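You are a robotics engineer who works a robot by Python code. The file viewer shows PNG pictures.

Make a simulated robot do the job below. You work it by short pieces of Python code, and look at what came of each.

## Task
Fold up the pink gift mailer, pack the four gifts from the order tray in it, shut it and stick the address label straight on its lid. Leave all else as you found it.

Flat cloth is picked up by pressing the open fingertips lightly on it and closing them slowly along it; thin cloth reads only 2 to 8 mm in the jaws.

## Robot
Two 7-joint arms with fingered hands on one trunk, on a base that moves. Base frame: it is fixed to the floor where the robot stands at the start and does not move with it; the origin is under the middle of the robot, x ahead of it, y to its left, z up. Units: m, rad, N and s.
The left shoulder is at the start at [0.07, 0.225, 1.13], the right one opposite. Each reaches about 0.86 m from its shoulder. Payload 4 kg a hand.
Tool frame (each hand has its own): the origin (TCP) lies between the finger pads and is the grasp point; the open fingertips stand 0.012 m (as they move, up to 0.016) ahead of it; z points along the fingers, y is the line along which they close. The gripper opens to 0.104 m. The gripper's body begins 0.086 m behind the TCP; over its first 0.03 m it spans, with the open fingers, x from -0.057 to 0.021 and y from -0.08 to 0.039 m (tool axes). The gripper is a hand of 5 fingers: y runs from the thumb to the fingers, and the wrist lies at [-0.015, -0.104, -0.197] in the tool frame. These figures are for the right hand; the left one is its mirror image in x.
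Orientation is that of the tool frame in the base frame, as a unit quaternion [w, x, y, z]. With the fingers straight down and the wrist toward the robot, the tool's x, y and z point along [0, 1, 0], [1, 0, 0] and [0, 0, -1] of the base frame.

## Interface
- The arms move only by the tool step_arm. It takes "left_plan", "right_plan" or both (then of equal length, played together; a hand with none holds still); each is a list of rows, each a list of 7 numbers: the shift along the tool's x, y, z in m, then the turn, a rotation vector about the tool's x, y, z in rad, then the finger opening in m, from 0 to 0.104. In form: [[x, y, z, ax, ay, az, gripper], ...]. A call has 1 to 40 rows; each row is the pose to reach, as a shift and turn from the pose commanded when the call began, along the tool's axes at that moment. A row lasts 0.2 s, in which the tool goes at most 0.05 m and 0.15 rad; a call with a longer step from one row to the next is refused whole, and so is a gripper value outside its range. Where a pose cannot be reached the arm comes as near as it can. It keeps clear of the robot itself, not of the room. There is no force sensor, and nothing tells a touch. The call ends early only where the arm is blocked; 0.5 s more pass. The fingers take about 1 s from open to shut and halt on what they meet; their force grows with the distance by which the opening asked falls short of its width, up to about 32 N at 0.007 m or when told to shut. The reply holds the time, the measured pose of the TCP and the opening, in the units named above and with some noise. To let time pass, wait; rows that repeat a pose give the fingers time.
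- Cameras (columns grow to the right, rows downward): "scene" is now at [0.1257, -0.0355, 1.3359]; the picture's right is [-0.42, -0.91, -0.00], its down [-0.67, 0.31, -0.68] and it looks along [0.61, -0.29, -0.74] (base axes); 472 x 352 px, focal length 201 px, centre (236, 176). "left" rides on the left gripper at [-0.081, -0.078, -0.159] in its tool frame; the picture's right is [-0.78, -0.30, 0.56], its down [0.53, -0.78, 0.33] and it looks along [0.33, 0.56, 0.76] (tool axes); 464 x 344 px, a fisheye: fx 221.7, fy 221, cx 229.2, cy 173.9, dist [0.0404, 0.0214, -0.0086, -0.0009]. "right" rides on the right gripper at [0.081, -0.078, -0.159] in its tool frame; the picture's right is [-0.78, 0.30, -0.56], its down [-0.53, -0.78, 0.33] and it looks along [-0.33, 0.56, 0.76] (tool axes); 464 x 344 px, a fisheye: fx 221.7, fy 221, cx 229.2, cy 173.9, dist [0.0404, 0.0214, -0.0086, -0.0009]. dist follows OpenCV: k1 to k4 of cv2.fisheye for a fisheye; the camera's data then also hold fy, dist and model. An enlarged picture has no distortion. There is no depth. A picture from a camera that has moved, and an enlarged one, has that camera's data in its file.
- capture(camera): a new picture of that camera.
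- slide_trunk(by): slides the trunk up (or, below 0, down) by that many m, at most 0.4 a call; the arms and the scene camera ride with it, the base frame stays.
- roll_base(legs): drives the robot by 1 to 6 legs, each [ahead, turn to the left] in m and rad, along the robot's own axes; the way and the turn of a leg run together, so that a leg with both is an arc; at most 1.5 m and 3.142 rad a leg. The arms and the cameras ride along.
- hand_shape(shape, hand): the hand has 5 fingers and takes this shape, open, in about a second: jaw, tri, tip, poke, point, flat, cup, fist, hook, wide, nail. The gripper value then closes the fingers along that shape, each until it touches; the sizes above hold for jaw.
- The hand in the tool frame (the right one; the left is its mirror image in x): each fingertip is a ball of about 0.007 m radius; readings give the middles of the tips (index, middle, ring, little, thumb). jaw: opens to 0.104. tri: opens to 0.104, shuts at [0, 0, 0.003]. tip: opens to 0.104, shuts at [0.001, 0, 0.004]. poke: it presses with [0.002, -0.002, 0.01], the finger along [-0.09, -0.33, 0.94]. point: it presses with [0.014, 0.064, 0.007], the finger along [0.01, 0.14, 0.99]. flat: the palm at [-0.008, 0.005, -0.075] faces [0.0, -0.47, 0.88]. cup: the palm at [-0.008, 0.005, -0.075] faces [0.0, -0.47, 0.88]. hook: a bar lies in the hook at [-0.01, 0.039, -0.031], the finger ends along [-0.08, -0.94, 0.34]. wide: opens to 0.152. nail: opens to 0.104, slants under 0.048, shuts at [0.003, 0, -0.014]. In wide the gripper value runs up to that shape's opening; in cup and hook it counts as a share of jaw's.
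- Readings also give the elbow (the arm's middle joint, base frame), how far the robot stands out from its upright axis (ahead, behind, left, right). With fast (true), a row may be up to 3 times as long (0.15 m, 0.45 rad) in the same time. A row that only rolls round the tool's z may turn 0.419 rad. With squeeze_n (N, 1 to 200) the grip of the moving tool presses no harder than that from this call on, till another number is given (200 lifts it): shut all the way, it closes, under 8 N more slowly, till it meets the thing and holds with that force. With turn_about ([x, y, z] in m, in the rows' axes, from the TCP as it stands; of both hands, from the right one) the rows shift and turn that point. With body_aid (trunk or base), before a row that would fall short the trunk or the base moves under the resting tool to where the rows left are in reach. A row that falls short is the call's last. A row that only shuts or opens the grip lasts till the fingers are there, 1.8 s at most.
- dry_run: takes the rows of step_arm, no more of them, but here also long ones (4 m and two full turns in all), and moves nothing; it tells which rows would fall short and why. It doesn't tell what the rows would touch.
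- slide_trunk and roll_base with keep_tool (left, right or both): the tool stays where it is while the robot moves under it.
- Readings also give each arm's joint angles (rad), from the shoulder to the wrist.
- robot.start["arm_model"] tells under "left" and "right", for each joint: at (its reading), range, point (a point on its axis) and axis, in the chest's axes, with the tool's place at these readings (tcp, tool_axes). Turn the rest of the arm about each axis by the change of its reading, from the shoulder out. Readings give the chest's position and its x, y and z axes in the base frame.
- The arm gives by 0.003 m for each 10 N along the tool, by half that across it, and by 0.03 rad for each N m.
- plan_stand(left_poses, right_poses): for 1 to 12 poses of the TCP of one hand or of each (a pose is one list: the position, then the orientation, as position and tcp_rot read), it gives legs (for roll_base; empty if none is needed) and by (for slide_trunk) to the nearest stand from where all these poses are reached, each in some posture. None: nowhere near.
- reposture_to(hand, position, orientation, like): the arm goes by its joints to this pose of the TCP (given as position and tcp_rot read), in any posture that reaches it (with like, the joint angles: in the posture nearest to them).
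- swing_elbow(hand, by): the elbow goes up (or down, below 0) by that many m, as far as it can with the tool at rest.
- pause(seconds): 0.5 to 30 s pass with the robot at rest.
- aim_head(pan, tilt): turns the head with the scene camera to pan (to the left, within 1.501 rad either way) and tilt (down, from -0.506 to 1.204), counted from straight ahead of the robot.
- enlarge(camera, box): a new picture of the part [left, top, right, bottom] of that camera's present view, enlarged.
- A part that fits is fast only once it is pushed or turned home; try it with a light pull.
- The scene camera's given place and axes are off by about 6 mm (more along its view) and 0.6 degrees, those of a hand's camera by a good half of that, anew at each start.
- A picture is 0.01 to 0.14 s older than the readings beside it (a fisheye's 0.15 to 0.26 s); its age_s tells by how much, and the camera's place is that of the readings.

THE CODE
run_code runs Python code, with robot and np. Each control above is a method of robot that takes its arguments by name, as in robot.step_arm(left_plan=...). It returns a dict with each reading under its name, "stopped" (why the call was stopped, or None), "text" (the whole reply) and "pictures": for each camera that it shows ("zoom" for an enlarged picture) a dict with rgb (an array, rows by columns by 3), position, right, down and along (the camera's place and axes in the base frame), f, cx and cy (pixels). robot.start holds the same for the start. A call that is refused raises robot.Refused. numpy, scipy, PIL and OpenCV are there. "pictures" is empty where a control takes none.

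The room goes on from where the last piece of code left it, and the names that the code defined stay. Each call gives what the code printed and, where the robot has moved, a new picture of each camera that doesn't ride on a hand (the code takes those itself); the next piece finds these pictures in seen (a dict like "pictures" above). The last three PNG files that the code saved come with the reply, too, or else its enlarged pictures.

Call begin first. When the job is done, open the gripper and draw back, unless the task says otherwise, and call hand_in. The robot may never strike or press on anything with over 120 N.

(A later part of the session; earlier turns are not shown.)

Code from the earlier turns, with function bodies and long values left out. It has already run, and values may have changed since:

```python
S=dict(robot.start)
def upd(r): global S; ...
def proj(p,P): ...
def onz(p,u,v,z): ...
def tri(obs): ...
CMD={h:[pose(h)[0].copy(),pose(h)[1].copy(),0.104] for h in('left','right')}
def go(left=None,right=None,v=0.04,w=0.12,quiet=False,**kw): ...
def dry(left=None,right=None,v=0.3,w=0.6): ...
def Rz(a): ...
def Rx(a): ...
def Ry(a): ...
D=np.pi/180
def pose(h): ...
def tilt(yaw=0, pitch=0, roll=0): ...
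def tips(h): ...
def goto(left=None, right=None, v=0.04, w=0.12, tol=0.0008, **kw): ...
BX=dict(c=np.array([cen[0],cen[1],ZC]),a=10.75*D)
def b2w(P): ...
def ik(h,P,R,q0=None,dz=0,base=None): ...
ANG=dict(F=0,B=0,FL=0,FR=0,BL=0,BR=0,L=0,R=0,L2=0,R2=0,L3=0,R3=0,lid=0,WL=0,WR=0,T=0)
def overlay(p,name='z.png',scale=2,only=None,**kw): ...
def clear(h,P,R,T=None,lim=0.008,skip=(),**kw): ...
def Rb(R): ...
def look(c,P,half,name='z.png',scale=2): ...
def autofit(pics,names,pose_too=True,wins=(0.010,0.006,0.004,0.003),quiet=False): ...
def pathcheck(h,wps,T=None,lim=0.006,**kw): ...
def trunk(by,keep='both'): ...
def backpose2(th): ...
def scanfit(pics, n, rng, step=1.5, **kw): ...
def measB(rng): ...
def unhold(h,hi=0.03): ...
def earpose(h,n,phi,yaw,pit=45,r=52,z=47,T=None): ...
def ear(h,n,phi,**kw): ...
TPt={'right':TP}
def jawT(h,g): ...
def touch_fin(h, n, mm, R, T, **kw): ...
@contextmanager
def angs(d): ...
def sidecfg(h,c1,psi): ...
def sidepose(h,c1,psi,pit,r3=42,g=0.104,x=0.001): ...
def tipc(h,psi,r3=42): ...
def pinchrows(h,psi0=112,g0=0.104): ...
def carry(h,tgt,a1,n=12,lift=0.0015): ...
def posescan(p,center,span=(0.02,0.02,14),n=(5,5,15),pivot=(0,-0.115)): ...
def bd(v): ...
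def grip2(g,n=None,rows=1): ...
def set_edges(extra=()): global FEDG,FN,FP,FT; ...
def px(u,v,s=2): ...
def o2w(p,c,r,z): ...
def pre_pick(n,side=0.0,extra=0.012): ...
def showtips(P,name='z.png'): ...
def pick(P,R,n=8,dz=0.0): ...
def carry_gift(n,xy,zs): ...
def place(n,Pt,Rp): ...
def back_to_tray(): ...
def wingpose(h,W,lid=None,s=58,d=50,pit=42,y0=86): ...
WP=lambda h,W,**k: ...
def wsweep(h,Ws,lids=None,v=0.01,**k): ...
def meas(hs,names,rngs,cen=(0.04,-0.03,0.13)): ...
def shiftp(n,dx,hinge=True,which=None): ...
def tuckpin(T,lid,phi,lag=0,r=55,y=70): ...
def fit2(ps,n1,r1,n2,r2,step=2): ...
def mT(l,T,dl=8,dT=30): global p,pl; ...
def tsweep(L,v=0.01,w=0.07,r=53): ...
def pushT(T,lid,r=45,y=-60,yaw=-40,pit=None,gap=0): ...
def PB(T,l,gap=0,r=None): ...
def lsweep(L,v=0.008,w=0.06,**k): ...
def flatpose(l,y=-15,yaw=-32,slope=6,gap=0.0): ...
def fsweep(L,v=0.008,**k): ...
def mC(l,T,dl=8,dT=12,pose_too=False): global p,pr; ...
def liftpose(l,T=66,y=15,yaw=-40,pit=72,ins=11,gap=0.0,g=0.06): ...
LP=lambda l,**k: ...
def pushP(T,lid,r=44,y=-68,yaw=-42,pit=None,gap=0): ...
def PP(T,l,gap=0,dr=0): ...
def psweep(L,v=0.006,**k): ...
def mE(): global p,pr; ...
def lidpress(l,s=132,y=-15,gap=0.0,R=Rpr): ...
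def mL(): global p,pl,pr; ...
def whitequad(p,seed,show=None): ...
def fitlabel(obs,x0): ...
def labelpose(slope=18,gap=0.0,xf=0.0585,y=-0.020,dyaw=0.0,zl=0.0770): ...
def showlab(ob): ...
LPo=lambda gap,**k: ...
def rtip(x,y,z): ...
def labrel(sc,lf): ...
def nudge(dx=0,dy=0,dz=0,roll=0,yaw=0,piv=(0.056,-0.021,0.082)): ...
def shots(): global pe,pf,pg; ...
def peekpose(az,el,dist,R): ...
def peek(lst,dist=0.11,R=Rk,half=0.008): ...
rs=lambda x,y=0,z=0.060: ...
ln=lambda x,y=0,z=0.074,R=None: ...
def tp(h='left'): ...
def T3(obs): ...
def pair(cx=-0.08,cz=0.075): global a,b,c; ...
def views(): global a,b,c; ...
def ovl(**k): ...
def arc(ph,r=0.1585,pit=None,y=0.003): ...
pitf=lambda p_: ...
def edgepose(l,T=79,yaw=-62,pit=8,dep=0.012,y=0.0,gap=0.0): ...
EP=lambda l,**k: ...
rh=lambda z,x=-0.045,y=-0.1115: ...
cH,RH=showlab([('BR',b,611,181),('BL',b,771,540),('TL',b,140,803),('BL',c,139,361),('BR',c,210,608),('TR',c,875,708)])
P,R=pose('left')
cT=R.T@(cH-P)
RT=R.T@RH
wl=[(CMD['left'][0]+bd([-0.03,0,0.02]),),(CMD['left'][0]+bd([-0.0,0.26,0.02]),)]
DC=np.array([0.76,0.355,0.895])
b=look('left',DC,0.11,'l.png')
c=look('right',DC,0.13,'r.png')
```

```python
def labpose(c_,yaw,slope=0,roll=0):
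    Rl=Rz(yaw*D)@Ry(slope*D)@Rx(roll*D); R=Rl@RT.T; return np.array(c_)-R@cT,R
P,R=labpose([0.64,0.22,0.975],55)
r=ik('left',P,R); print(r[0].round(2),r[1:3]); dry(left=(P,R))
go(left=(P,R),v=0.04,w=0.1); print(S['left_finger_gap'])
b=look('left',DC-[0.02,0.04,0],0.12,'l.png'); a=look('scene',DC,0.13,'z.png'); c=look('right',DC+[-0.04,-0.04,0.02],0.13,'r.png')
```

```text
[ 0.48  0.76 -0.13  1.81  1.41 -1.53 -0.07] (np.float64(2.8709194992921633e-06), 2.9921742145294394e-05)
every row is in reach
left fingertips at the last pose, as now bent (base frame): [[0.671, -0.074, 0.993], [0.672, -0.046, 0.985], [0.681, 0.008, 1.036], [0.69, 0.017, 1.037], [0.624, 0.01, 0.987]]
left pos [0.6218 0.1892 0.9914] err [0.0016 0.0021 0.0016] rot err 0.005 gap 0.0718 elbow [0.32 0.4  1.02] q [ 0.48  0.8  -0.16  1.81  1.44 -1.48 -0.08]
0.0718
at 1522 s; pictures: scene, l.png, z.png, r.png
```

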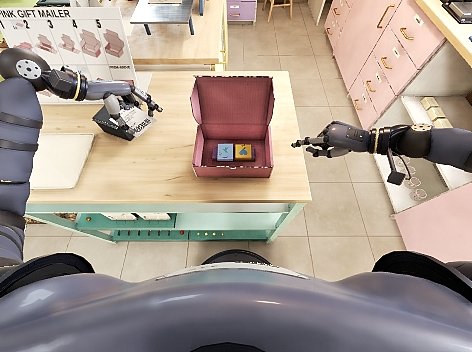

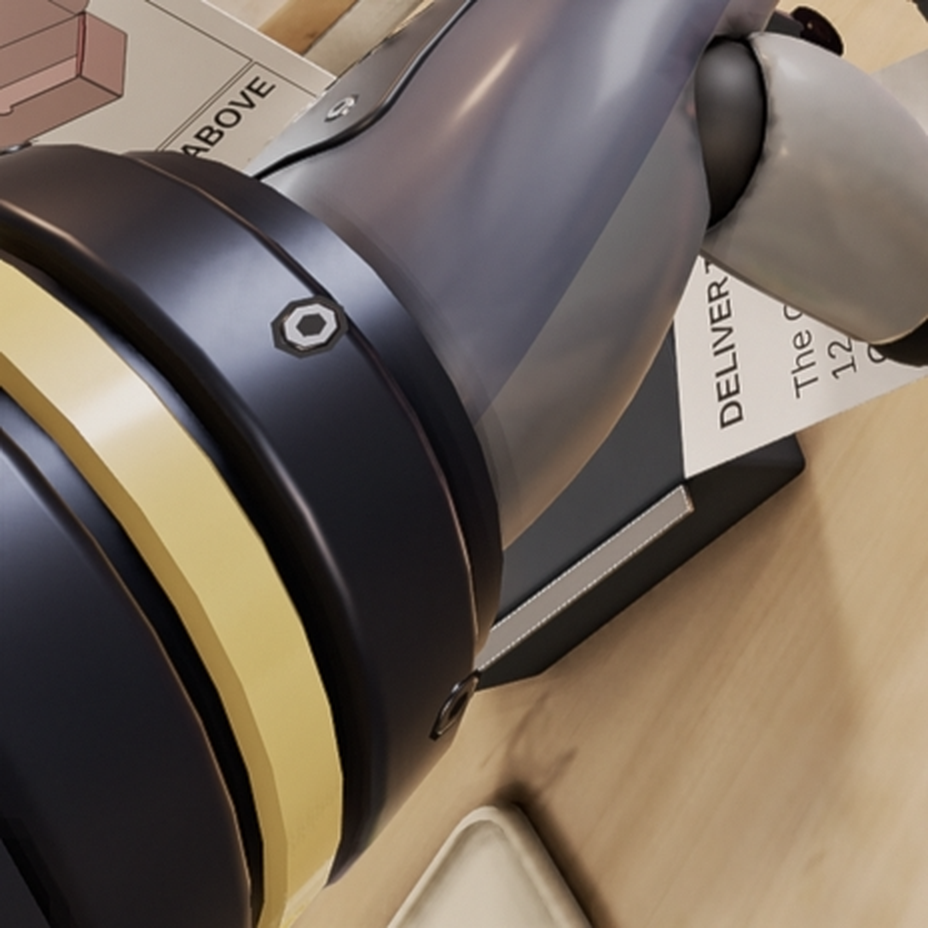

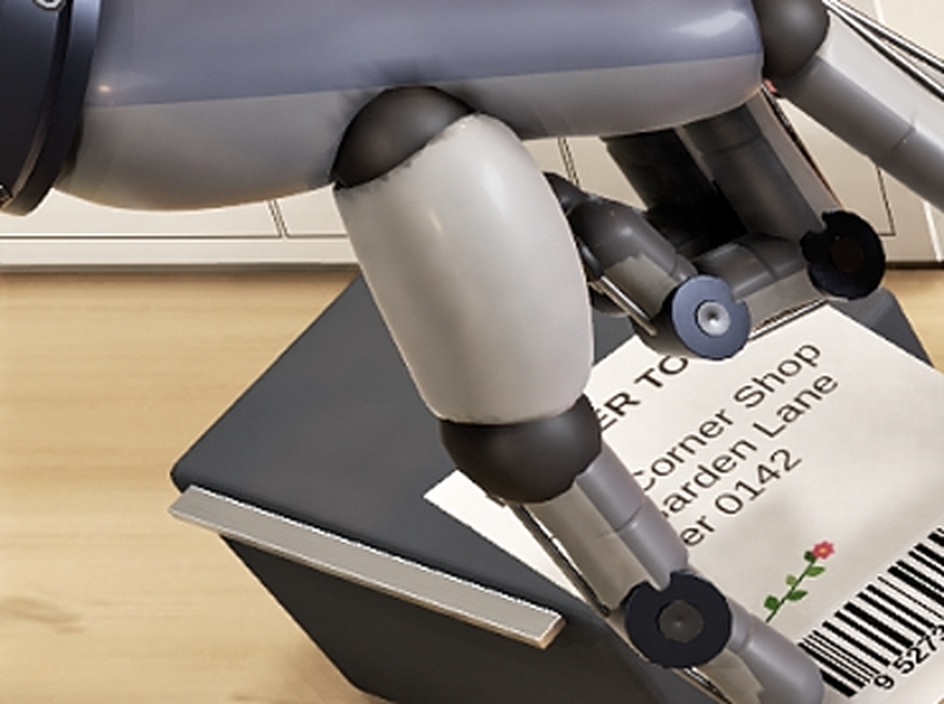

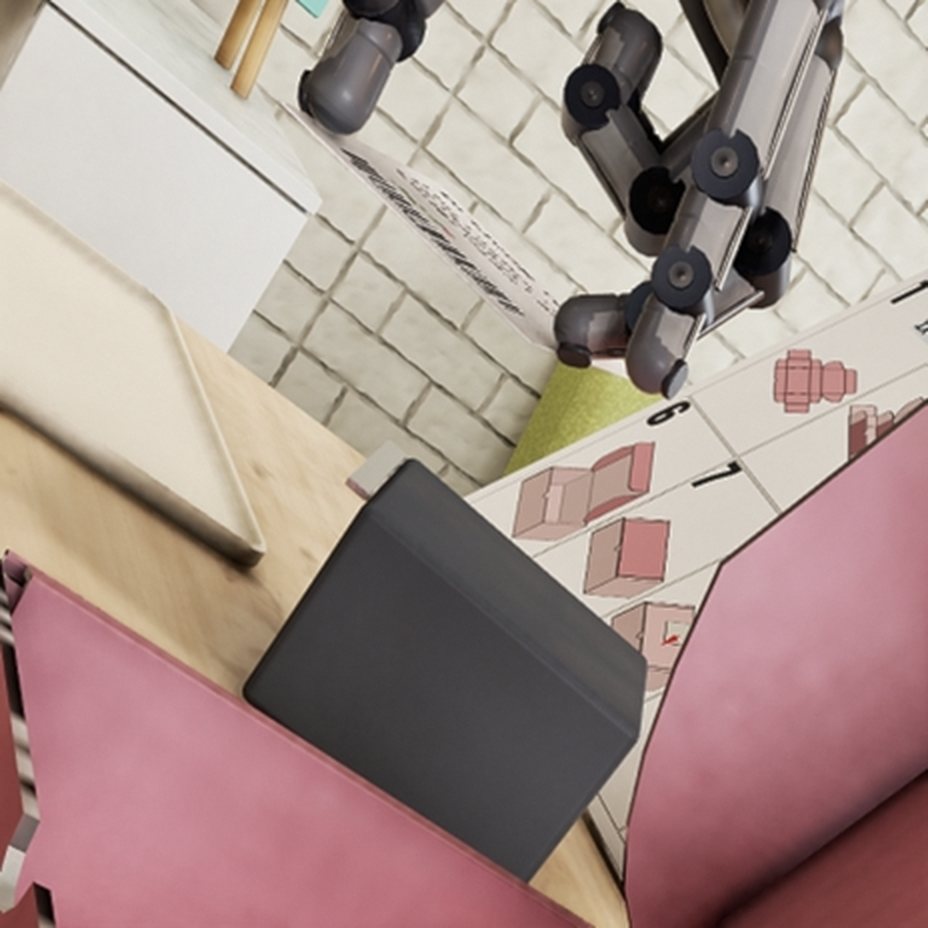

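```python
def TW(obs):
    X,e=tri([(p,*px(*uv)) for p,uv in obs]); print(X.round(4),e); return X
FLd=TW([(a,(172,470)),(c,(412,459))]); FRd=TW([(b,(692,478)),(c,(368,512))])
TW([(b,(693,510)),(a,(545,641)),(c,(347,480))])
zt=0.895
for p_,uv in [(c,(640,733)),(c,(646,657)),(a,(885,290)),(a,(360,275)),(a,(172,470)),(a,(560,615)),(a,(190,486)),(b,(692,478))]: print(onz(p_,*px(*uv),zt).round(4))
```

```text
[0.726  0.4119 0.898 ] [0.0003, 0.0003]
[0.6865 0.3199 0.8927] [0.0024, 0.0024]
[0.6777 0.3218 0.8962] [0.0033, 0.0027, 0.0014]
[0.7898 0.283  0.895 ]
[0.8355 0.3972 0.895 ]
[0.7807 0.2687 0.895 ]
[0.7871 0.3902 0.895 ]
[0.7285 0.4146 0.895 ]
[0.6861 0.3183 0.895 ]
[0.7237 0.4092 0.895 ]
[0.6828 0.3195 0.895 ]
at 1522 s; pictures: none, as the robot has not moved
```

```python
P,R=labpose([0.56,0.20,0.90],5)
r=ik('left',P,R); print(r[0].round(2),r[1:3])
go(left=[labpose([0.58,0.19,0.96],25),(P,R)],v=0.04,w=0.1); print(S['left_finger_gap'])
cen=b2w([0.06,0,0.14])
a=look('scene',b2w([0.02,0,0.15]),0.19,None); b=look('left',b2w([0.04,0.08,0.12]),0.14,None); c=look('right',b2w([0.05,-0.05,0.13]),0.14,None)
ANG.update(lid=-18,T=72,WL=80,WR=83)
autofit([a,b,c],['lid','T','WL','WR'],wins=(0.008,0.005,0.004,0.003))
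overlay(a,'z.png',only=['F','lid','T','L2','R2','WL','WR']); overlay(b,'l.png',only=['L','lid','T','WL']); overlay(c,'r.png',only=['R','lid','T','WR'])
```

```text
[ 0.45  0.76 -0.3   1.69  1.67 -1.85 -0.83] (np.float64(2.9076364752796574e-06), 2.4704040271140104e-05)
left pos [0.523  0.1956 0.9146] err [ 0.0009  0.0016 -0.0002] rot err 0.007 gap 0.0718 elbow [0.31 0.41 1.03] q [ 0.49  0.86 -0.42  1.69  1.75 -1.75 -0.85]
0.0718
{'lid': -18.6, 'T': 70.4, 'WL': 84.5, 'WR': 90.1} [ 0.6118 -0.0578] -2.57 n 426 med 0.87
at 1525 s; pictures: scene, z.png, l.png, r.png
```

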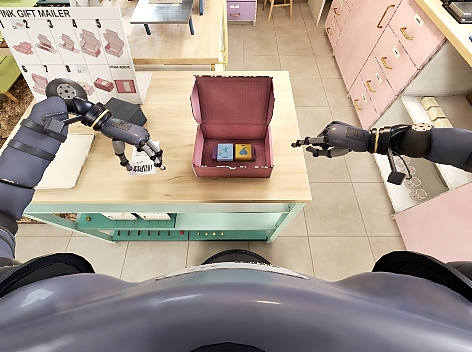

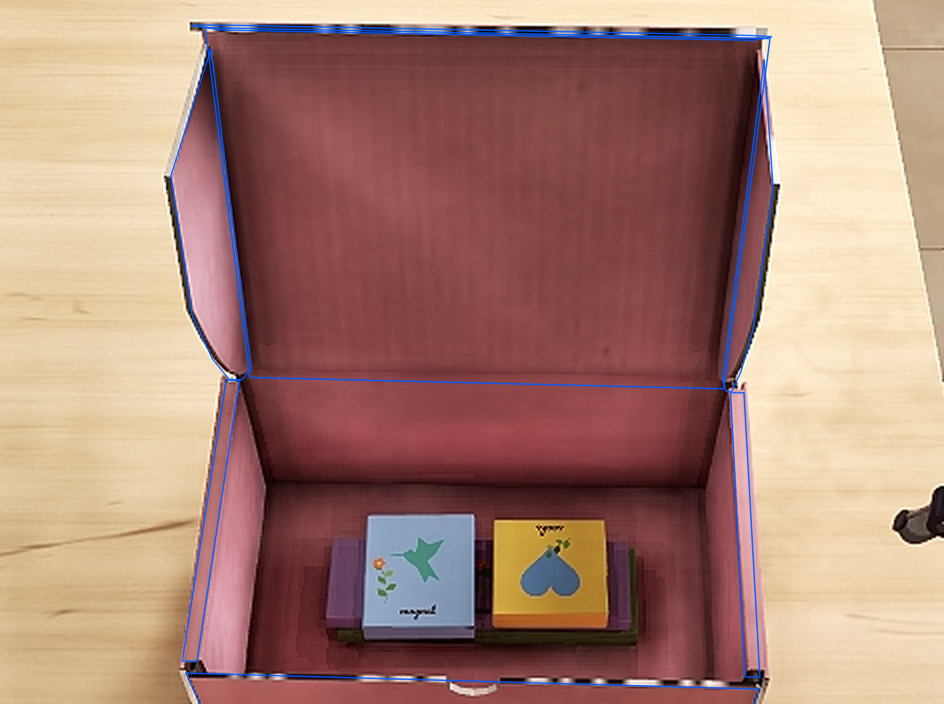

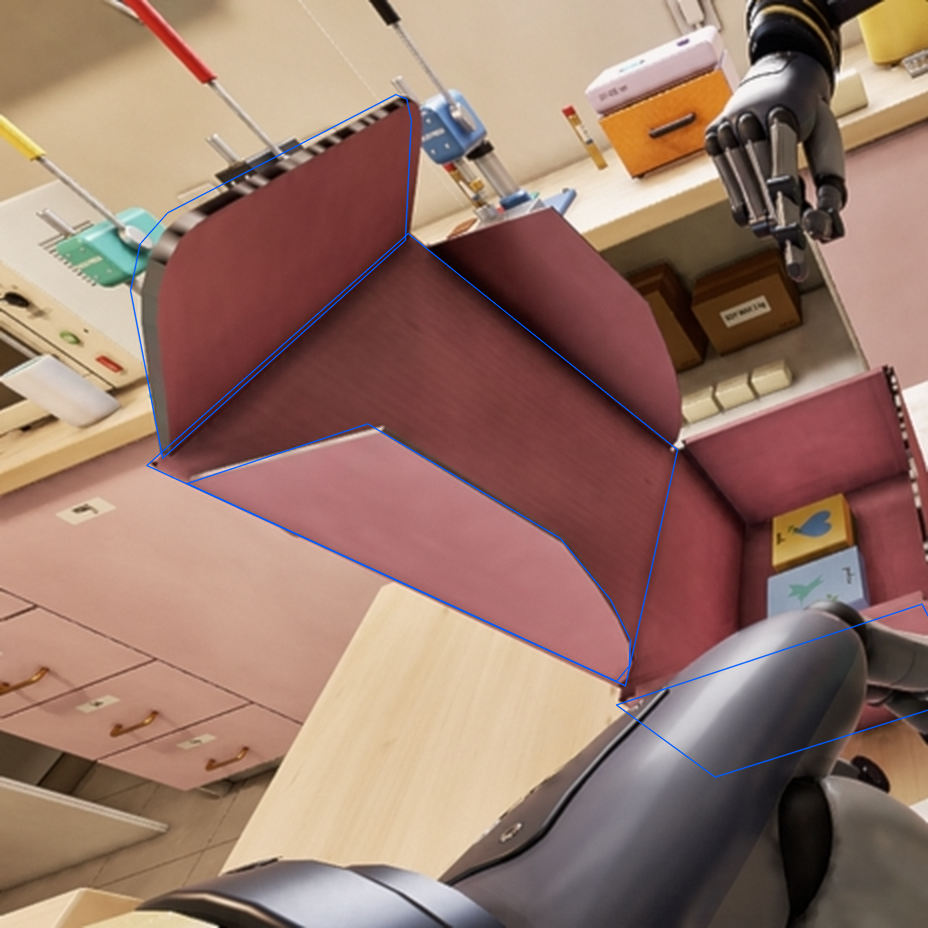

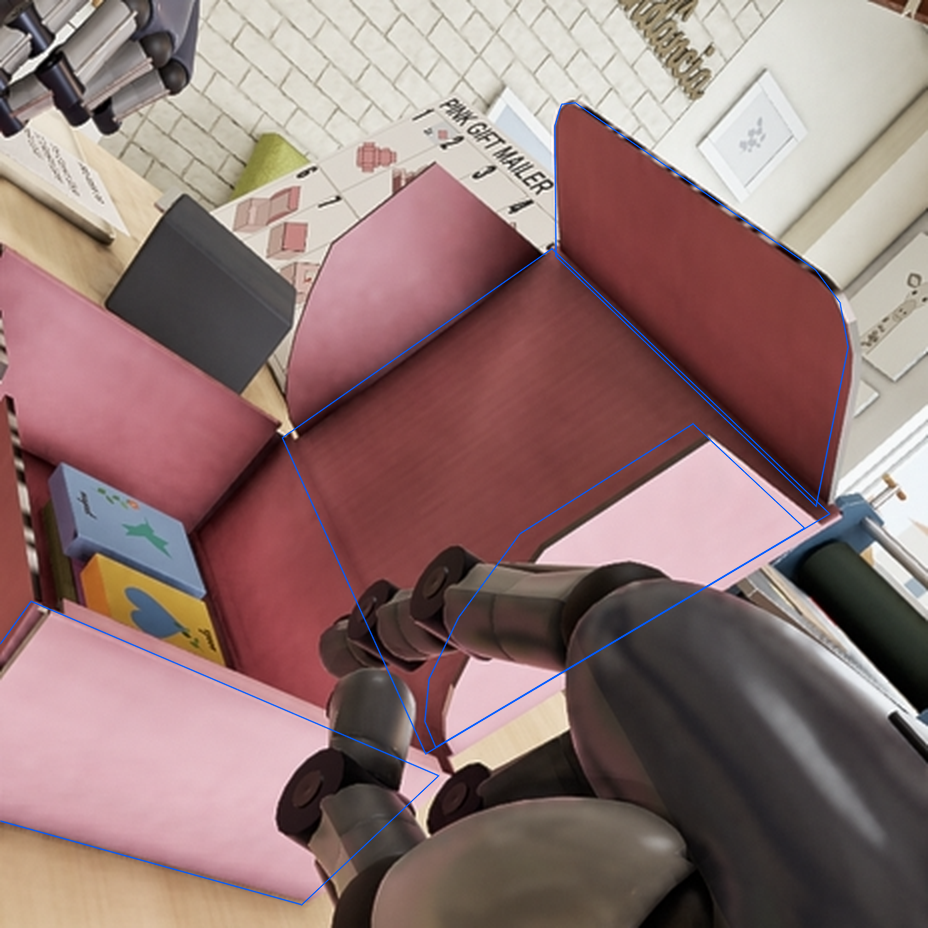

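```python
BX['c']=np.array([0.6125,-0.0578,0.8225]); BX['a']=-1.2*D; ANG.update(WL=83,WR=86)
autofit([a,b,c],['lid','T'],pose_too=False,wins=(0.005,0.004,0.003))
Rc_=Rb(tilt(78,20))
def carc(l,rho=0.153,y=-0.005,R=None):
    R=Rc_ if R is None else R; ph=(90-l-1.8)*D
    return b2w([0.0775-rho*np.cos(ph),y,0.0755+rho*np.sin(ph)])-R@TPt['right'][0],R,0.0
q=None
for l in [-18,0,20,40,55]:
    P,R,_=carc(l,0.160); r=ik('right',P,R,q); q=r[0]
    with angs({'lid':l,'T':72}): print(l,q.round(2),round(r[1],4),round(r[2],3),clear('right',P,R,TPt['right'],0.012))
l0=ANG['lid']; P0=carc(l0,0.175)[0]
wr=[(b2w([-0.02,-0.22,0.22]),Rc_,0.0),(P0+bd([0,-0.16,0.02]),Rc_,0.0),(P0+[0,0,0.01],Rc_,0.0),(P0,Rc_,0.0)]
pathcheck('right',wr,TPt['right'],0.008); dry(right=wr)
```

```text
{'lid': -18.3, 'T': 70.1} [ 0.6125 -0.0578] -1.2 n 422 med 0.92
-18 [ 1.86  0.58 -2.18  1.38 -0.12  0.64  1.72] 0.0 0.0 [('lid', 'index_tip', 4), ('T', 'thumb1', 2)]
0 [ 1.96  0.67 -2.23  1.62 -0.15  0.51  1.75] 0.0 0.0 [('lid', 'index_tip', 3), ('T', 'index_tip', 2)]
20 [ 2.01  0.75 -2.29  1.85 -0.17  0.37  1.76] 0.0 0.0 [('lid', 'index_tip', 2), ('T', 'index_tip', 1)]
40 [ 1.99  0.81 -2.34  2.02 -0.21  0.23  1.73] 0.0 0.0 [('lid', 'index_tip', 2), ('T', 'index_tip', 0)]
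55 [ 1.91  0.84 -2.34  2.1  -0.25  0.13  1.68] 0.0 0.0 [('lid', 'index_tip', 1), ('T', 'index_tip', 0)]
path 32 rows; clear
every row is in reach
right fingertips at the last pose, as now bent (base frame): [[0.675, -0.3, 1.065], [0.65, -0.385, 1.095], [0.661, -0.397, 1.099], [0.67, -0.404, 1.103], [0.652, -0.332, 1.079]]
at 1525 s; pictures: scene
```

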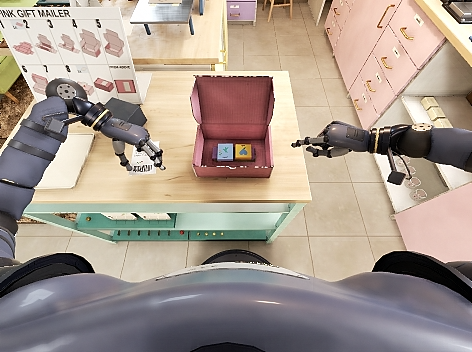

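```python
Rcl=lambda l: Rb(Ry((14-(l+18)*0.45)*D)@tilt(84,16))
CA=lambda l,rho=0.153,**k: carc(l,rho,R=Rcl(l),**k)
q=None
for l in [-18,0,20,40,55]:
    P,R,_=CA(l,0.160); r=ik('right',P,R,q); q=r[0]
    with angs({'lid':l,'T':70}): print(l,q.round(2),round(r[1],4),round(r[2],3),clear('right',P,R,TPt['right'],0.012))
P0,R0,_=CA(l0,0.172)
wr=[(b2w([-0.02,-0.23,0.22]),Rc_,0.0),(P0+bd([0,-0.17,0.02]),R0,0.0),(P0+[0,0,0.01],R0,0.0),(P0,R0,0.0)]
if pathcheck('right',wr,TPt['right'],0.007): goto(right=wr,v=0.05)
tp('right')
cen=b2w([0.125,0,0.22])
b=look('left',cen,0.06,'l.png'); c=look('right',cen,0.05,'r.png')
```

```text
-18 [ 1.8   0.41 -2.18  1.02 -0.11  1.06  1.86] 0.0 0.0 [('lid', 'index_tip', 4), ('T', 'index_tip', 2)]
0 [ 1.93  0.58 -2.21  1.44 -0.19  0.77  1.84] 0.0 0.0 [('lid', 'index_tip', 3), ('T', 'index_tip', 2)]
20 [ 2.02  0.71 -2.27  1.79 -0.28  0.48  1.8 ] 0.0 0.0 [('lid', 'index_tip', 2), ('T', 'index_tip', 1)]
40 [ 2.04  0.79 -2.36  2.05 -0.39  0.18  1.72] 0.0 0.0 [('lid', 'index_tip', 2), ('T', 'index_tip', 0)]
55 [ 1.99  0.81 -2.41  2.18 -0.48 -0.04  1.63] 0.0 0.0 [('lid', 'index_tip', 1), ('T', 'index_tip', 0)]
path 33 rows; clear
right pos [ 0.741  -0.1259  1.0453] err [0.0003 0.0009 0.0014] rot err 0.008 gap 0.0959 elbow [ 0.5  -0.41  1.26] q [ 1.74  0.43 -2.    0.98 -0.3   1.11  1.97]
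right cmd [126.5  -5.  240.4] meas [126.6  -5.1 241. ] tip [ 0.0135  0.0616 -0.0001]
at 1529 s; pictures: scene, l.png, r.png
```

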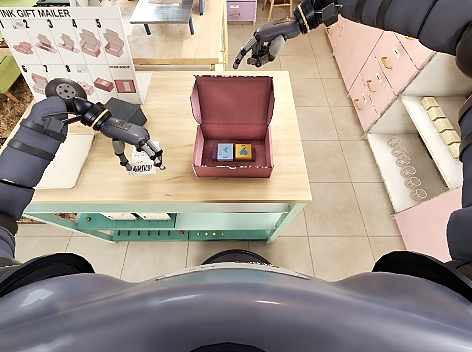

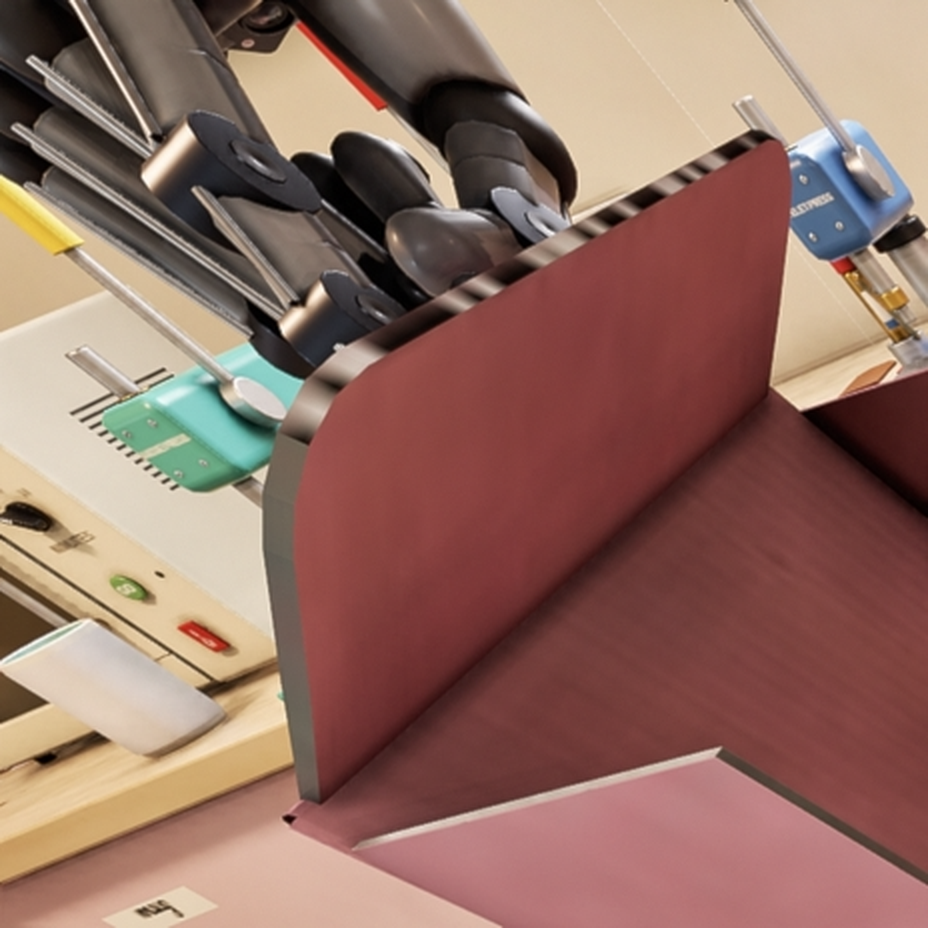

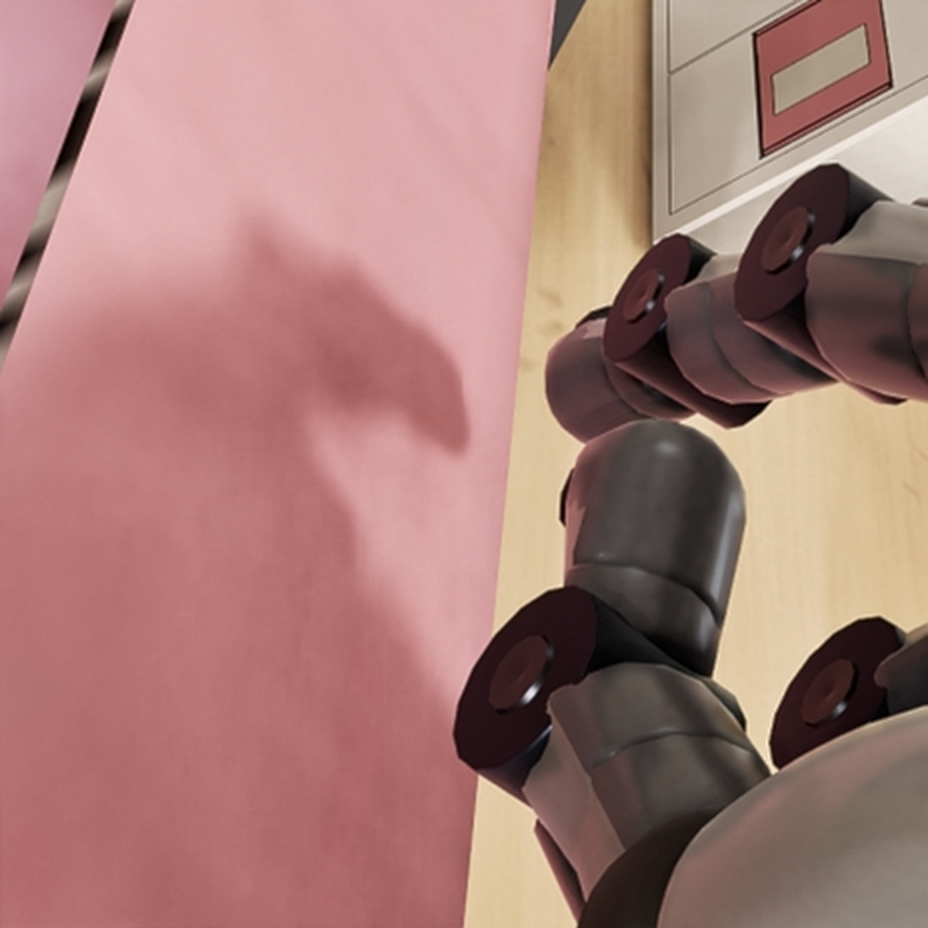

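```python
overlay(c,'z.png',only=['T'])
print(proj(c,tips('right')[0])*2)
go(right=[CA(l0+0.7,0.160),CA(l0+1,0.154)],v=0.008,quiet=True); tp('right')
c=look('right',cen,0.05,None); overlay(c,'r.png',only=['T'],lid=l0+1)
b=look('left',b2w([0.06,0.08,0.14]),0.12,None); overlay(b,'l.png',only=['L','lid','T','WL'],lid=l0+1)
```

```text
[[561.9134 383.948 ]]
right cmd [118.8  -5.  223.9] meas [121.1  -3.2 226.9] tip [ 0.0143  0.064  -0.001 ]
at 1530 s; pictures: scene, z.png, r.png, l.png
```

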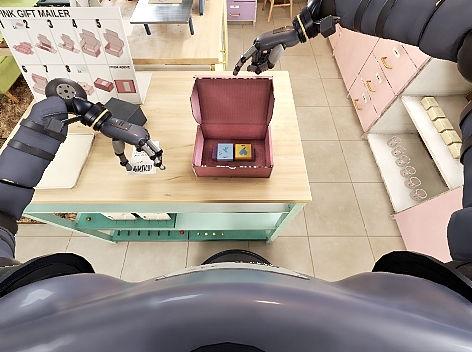

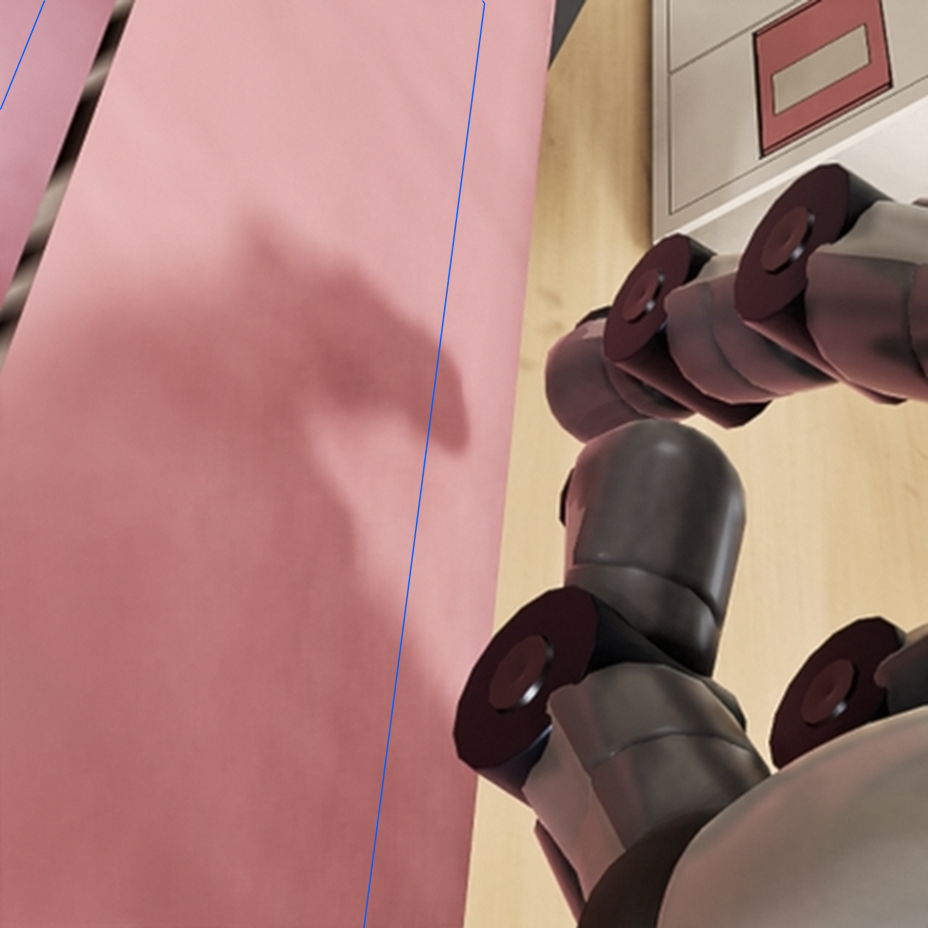

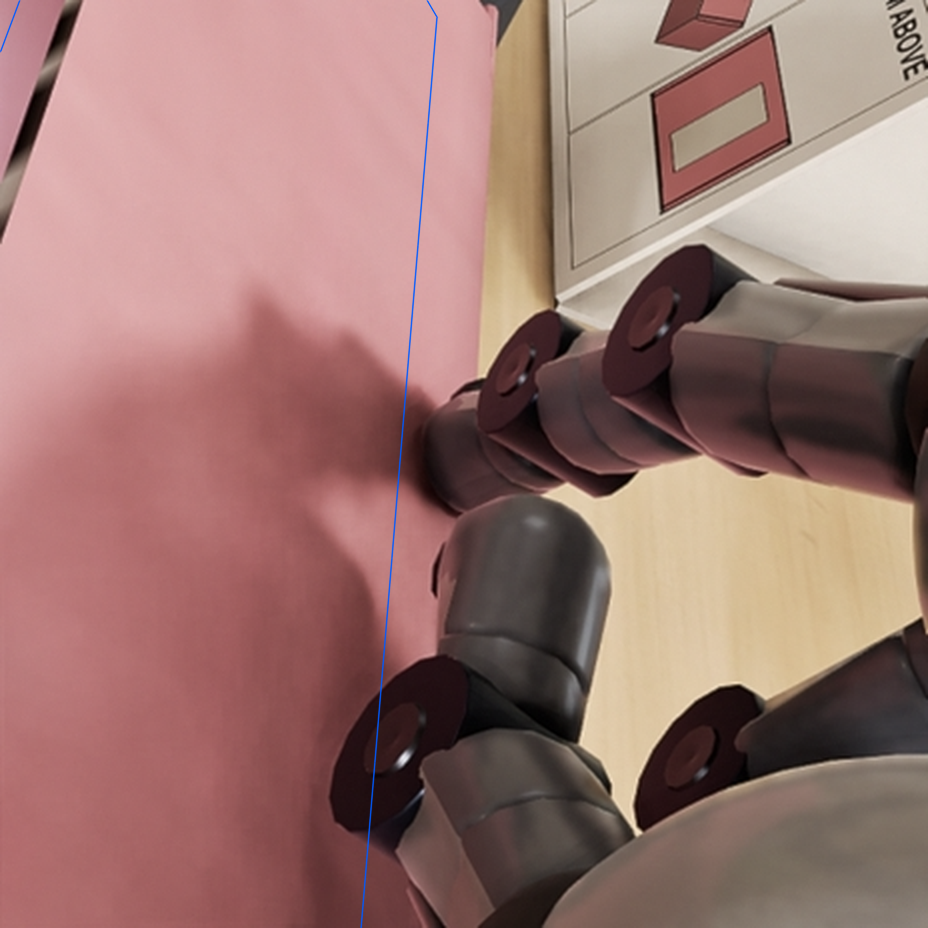

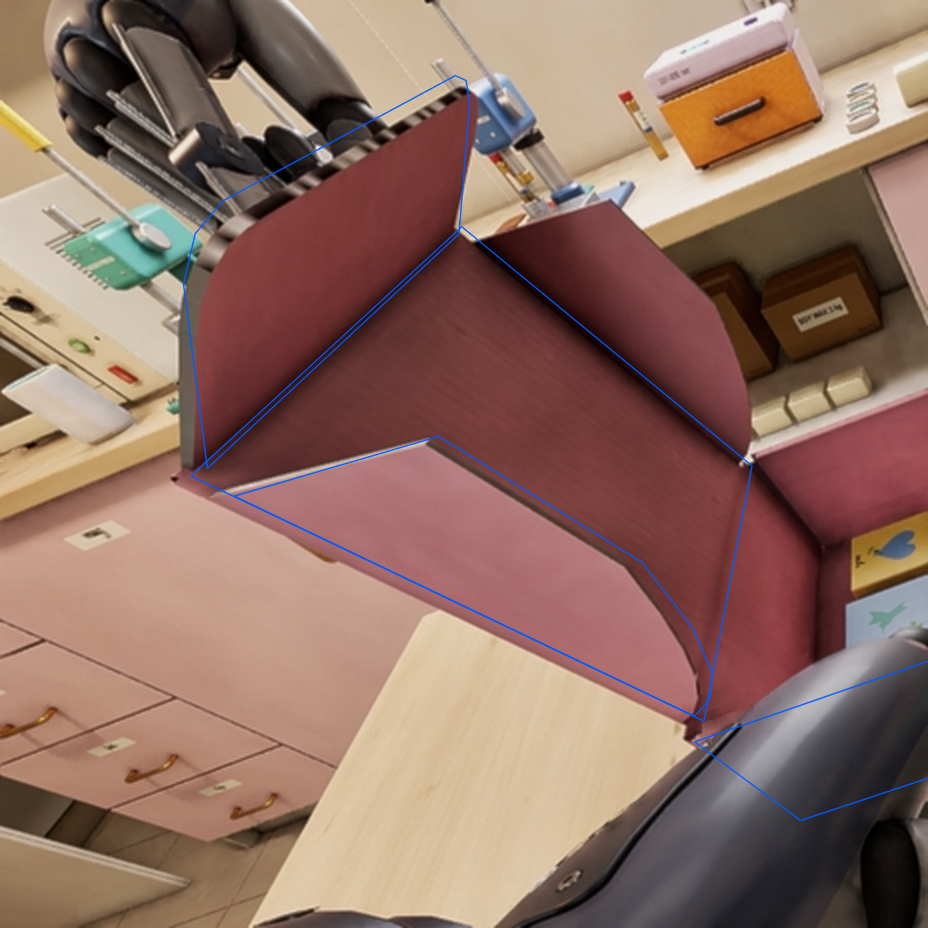

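```python
go(right=[CA(l,0.154) for l in(-12,-6,0,5,10,15)],v=0.015,quiet=True); tp('right')
def sh3(l,T=None):
    global a,b,c
    k={'lid':l}
    if T is not None: k['T']=T
    a=look('scene',b2w([0.0,0,0.12]),0.16,None); b=look('left',b2w([0.01,0.08,0.12]),0.13,None); c=look('right',b2w([0.0,-0.09,0.12]),0.13,None)
    overlay(a,'z.png',only=['F','T','L2','R2'],**k); overlay(b,'l.png',only=['L2','T','WL'],**k); overlay(c,'r.png',only=['R2','T','WR'],**k)
sh3(15); print(S['left_finger_gap'])
```

```text
right cmd [ 33.   -5.  222.9] meas [ 35.2  -3.8 223.9] tip [0.0147 0.0618 0.0004]
0.0718
at 1532 s; pictures: scene, z.png, l.png, r.png
```

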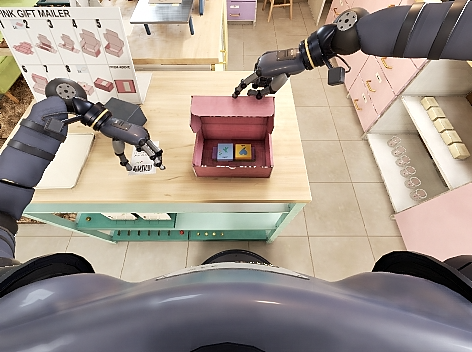

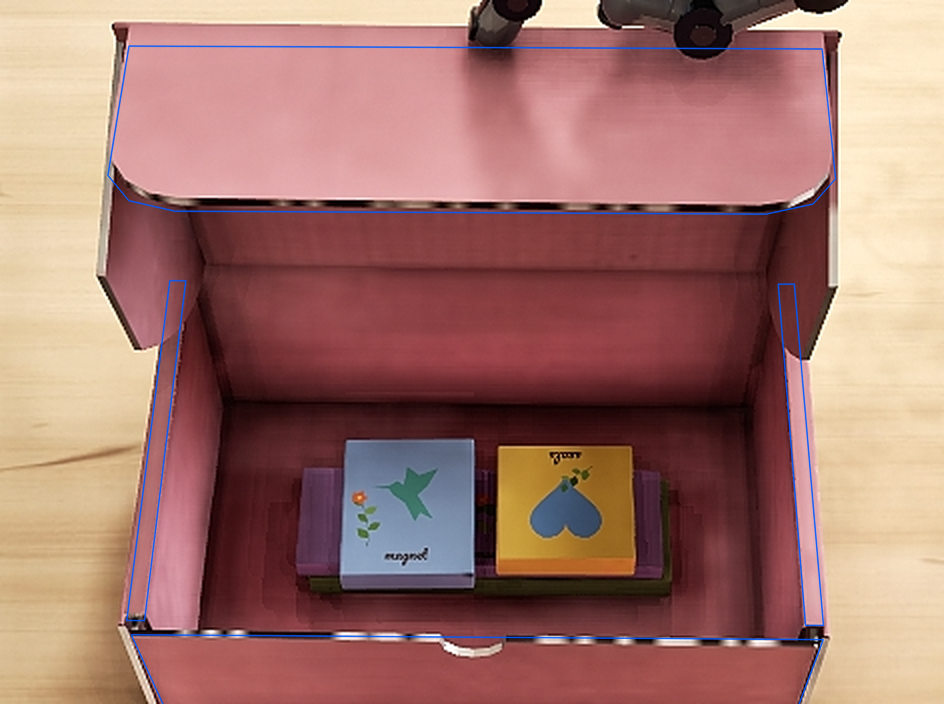

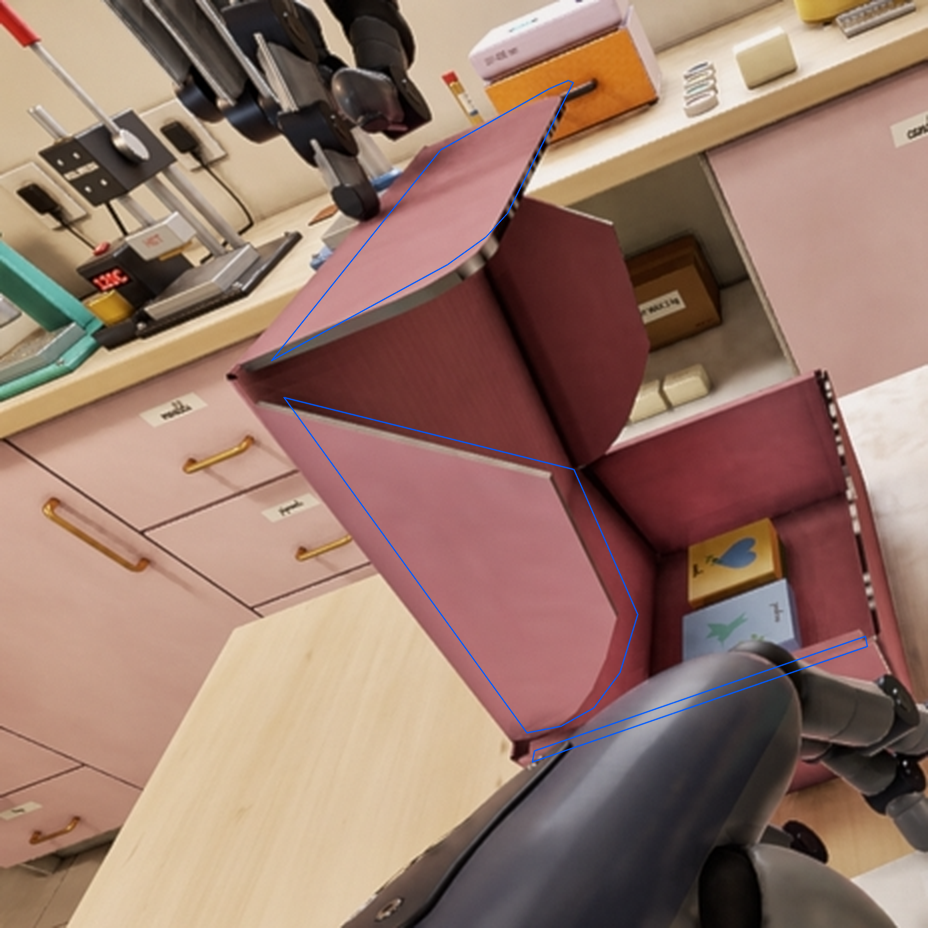

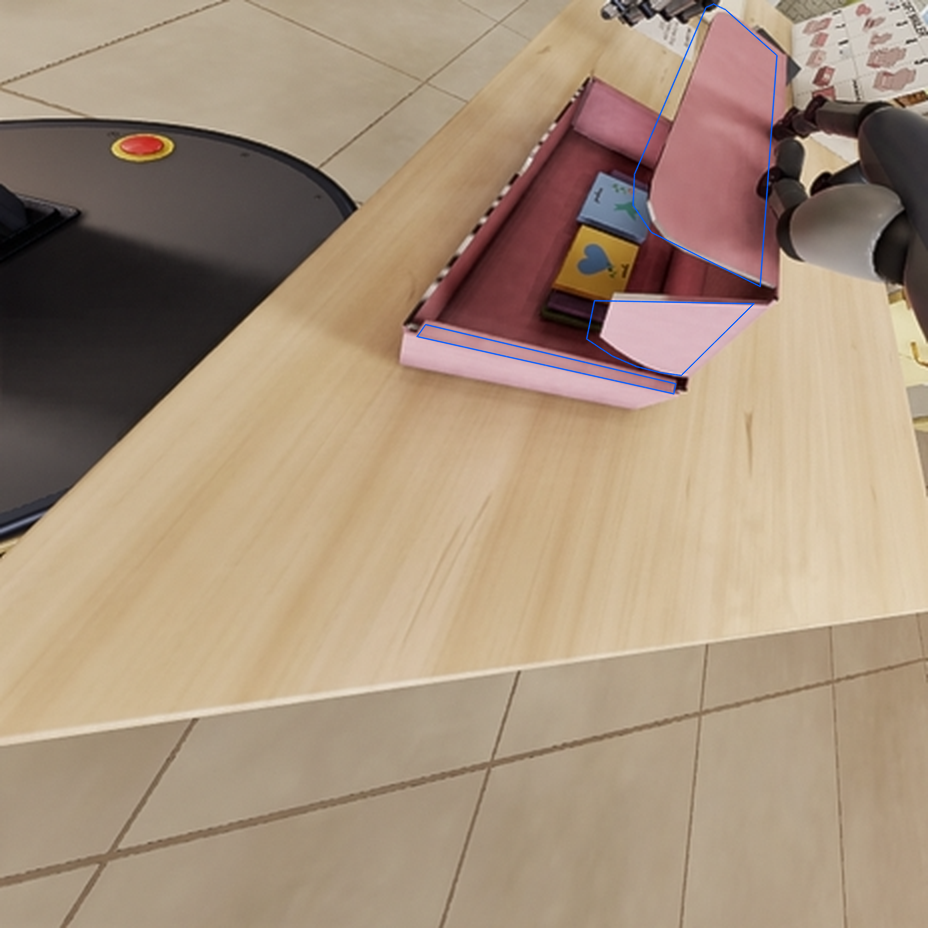

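```python
def CA(l,rho=0.154,hx=0.0,y=-0.005):
    P,R,g=carc(l,rho,y,Rcl(l)); return P+bd([hx,0,0]),R,g
go(right=[CA(l,0.1535,hx=0.004*min(1,(l-15)/15)) for l in(20,25,30,35,40)],v=0.012,quiet=True); tp('right')
ANG['B']=87; sh3(36,74); print(S['left_finger_gap'])
```

```text
right cmd [-20.8  -5.  189.9] meas [-20.4  -4.1 193.1] tip [0.0149 0.063  0.001 ]
0.0718
at 1533 s; pictures: scene, z.png, l.png, r.png
```

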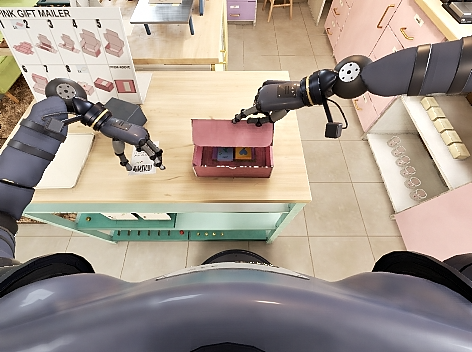

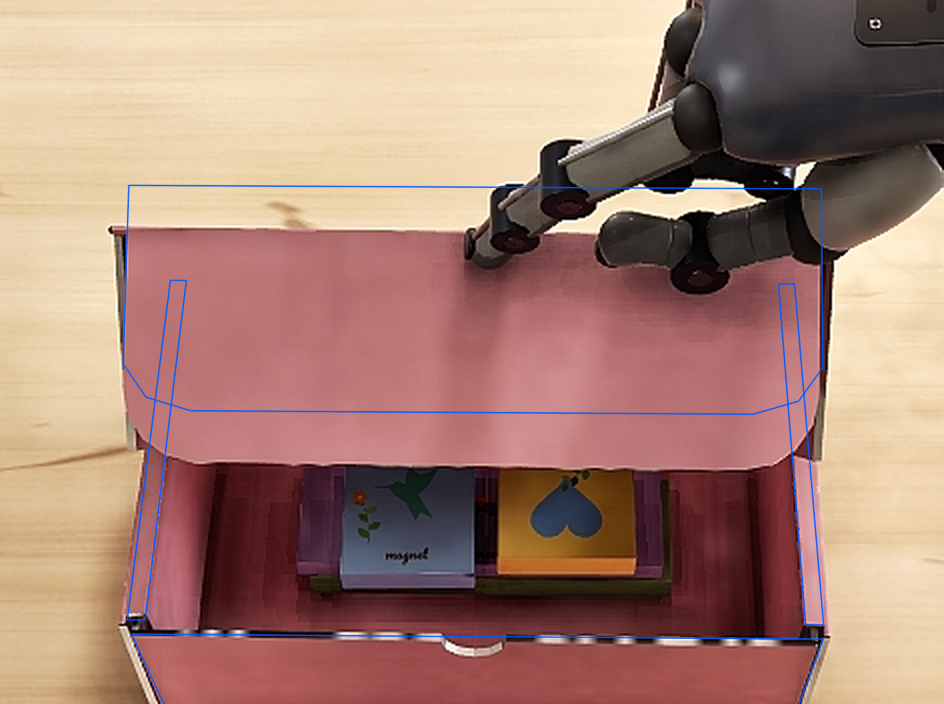

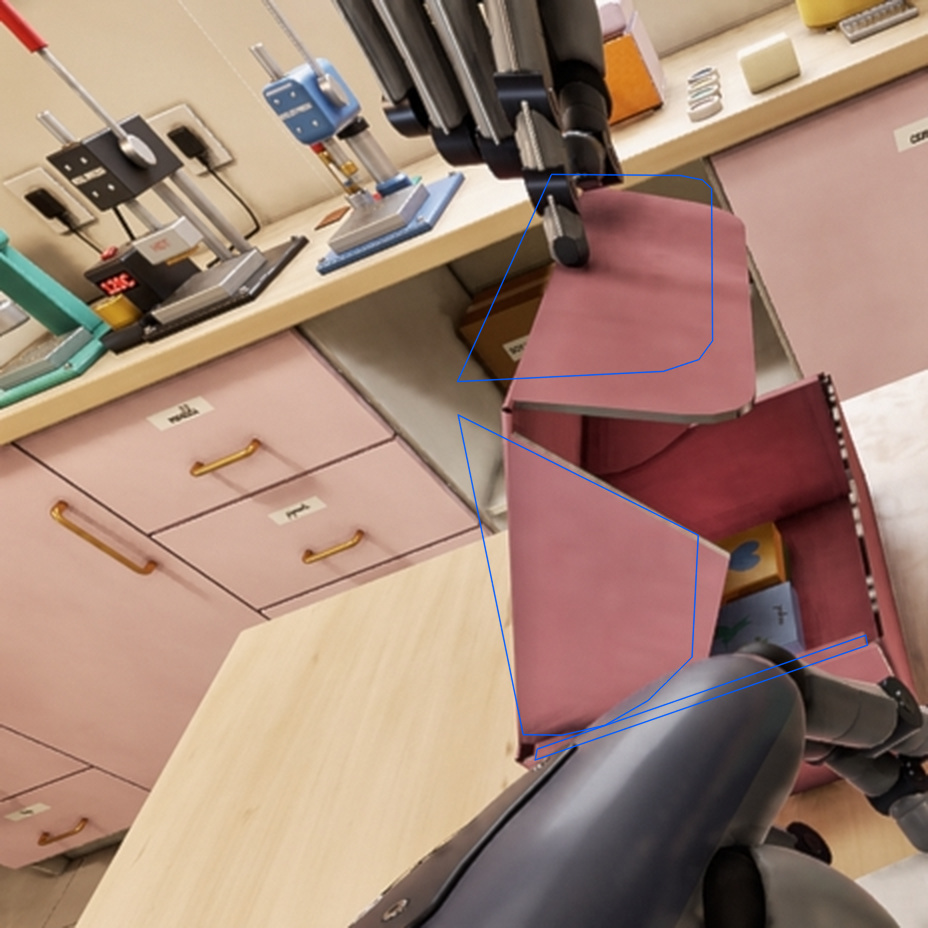

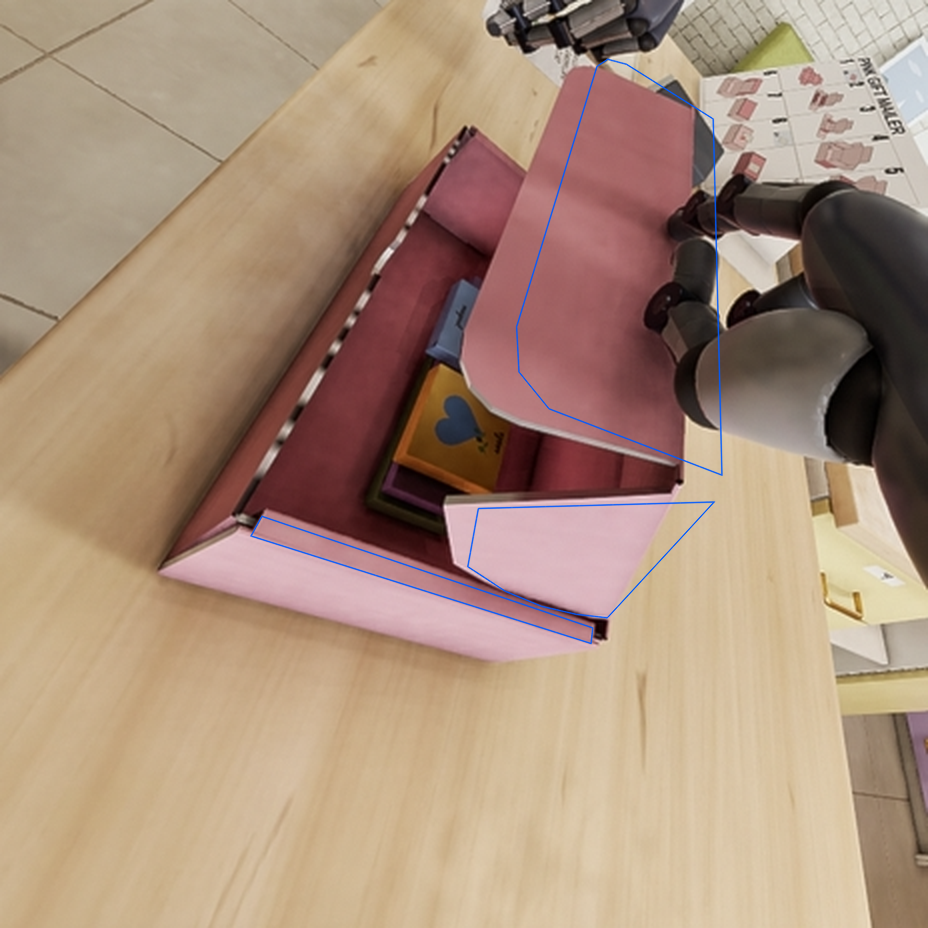

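```python
go(right=[CA(l,0.1545,hx=0.004) for l in(45,50,55)],v=0.012,quiet=True); tp('right')
a=look('scene',b2w([0.0,0,0.12]),0.16,None); overlay(a,'l.png',only=['F','T','L2','R2'],lid=58,T=74)
upd(robot.pause(seconds=25))
go(right=[CA(l,0.1555,hx=0.004) for l in(50,45,41)]+[CA(38,0.160,hx=0.004),CA(34,0.180,hx=0.004)],v=0.012,quiet=True); tp('right')
upd(robot.pause(seconds=1.0))
a=look('scene',b2w([0.0,0,0.12]),0.16,None); b=look('left',b2w([0.01,0.08,0.12]),0.13,None); c=look('right',b2w([0.0,-0.09,0.12]),0.11,None)
fit2([a,b,c],'lid',(25,50),'T',(62,92))
overlay(a,'z.png',only=['F','T','L2','R2']); overlay(b,'r.png',only=['L2','T','WL'])
```

```text
right cmd [-47.8  -5.  160.1] meas [-47.1  -4.8 161.6] tip [0.0141 0.062  0.0008]
right cmd [-23.8  -5.  221.5] meas [-21.6  -4.1 224.8] tip [ 0.0143  0.0633 -0.0005]
[[89.2, 40.0, 82.0], [87.7, 40.0, 84.0], [87.1, 40.0, 80.0]]
at 1563 s; pictures: scene, l.png, z.png, r.png
```

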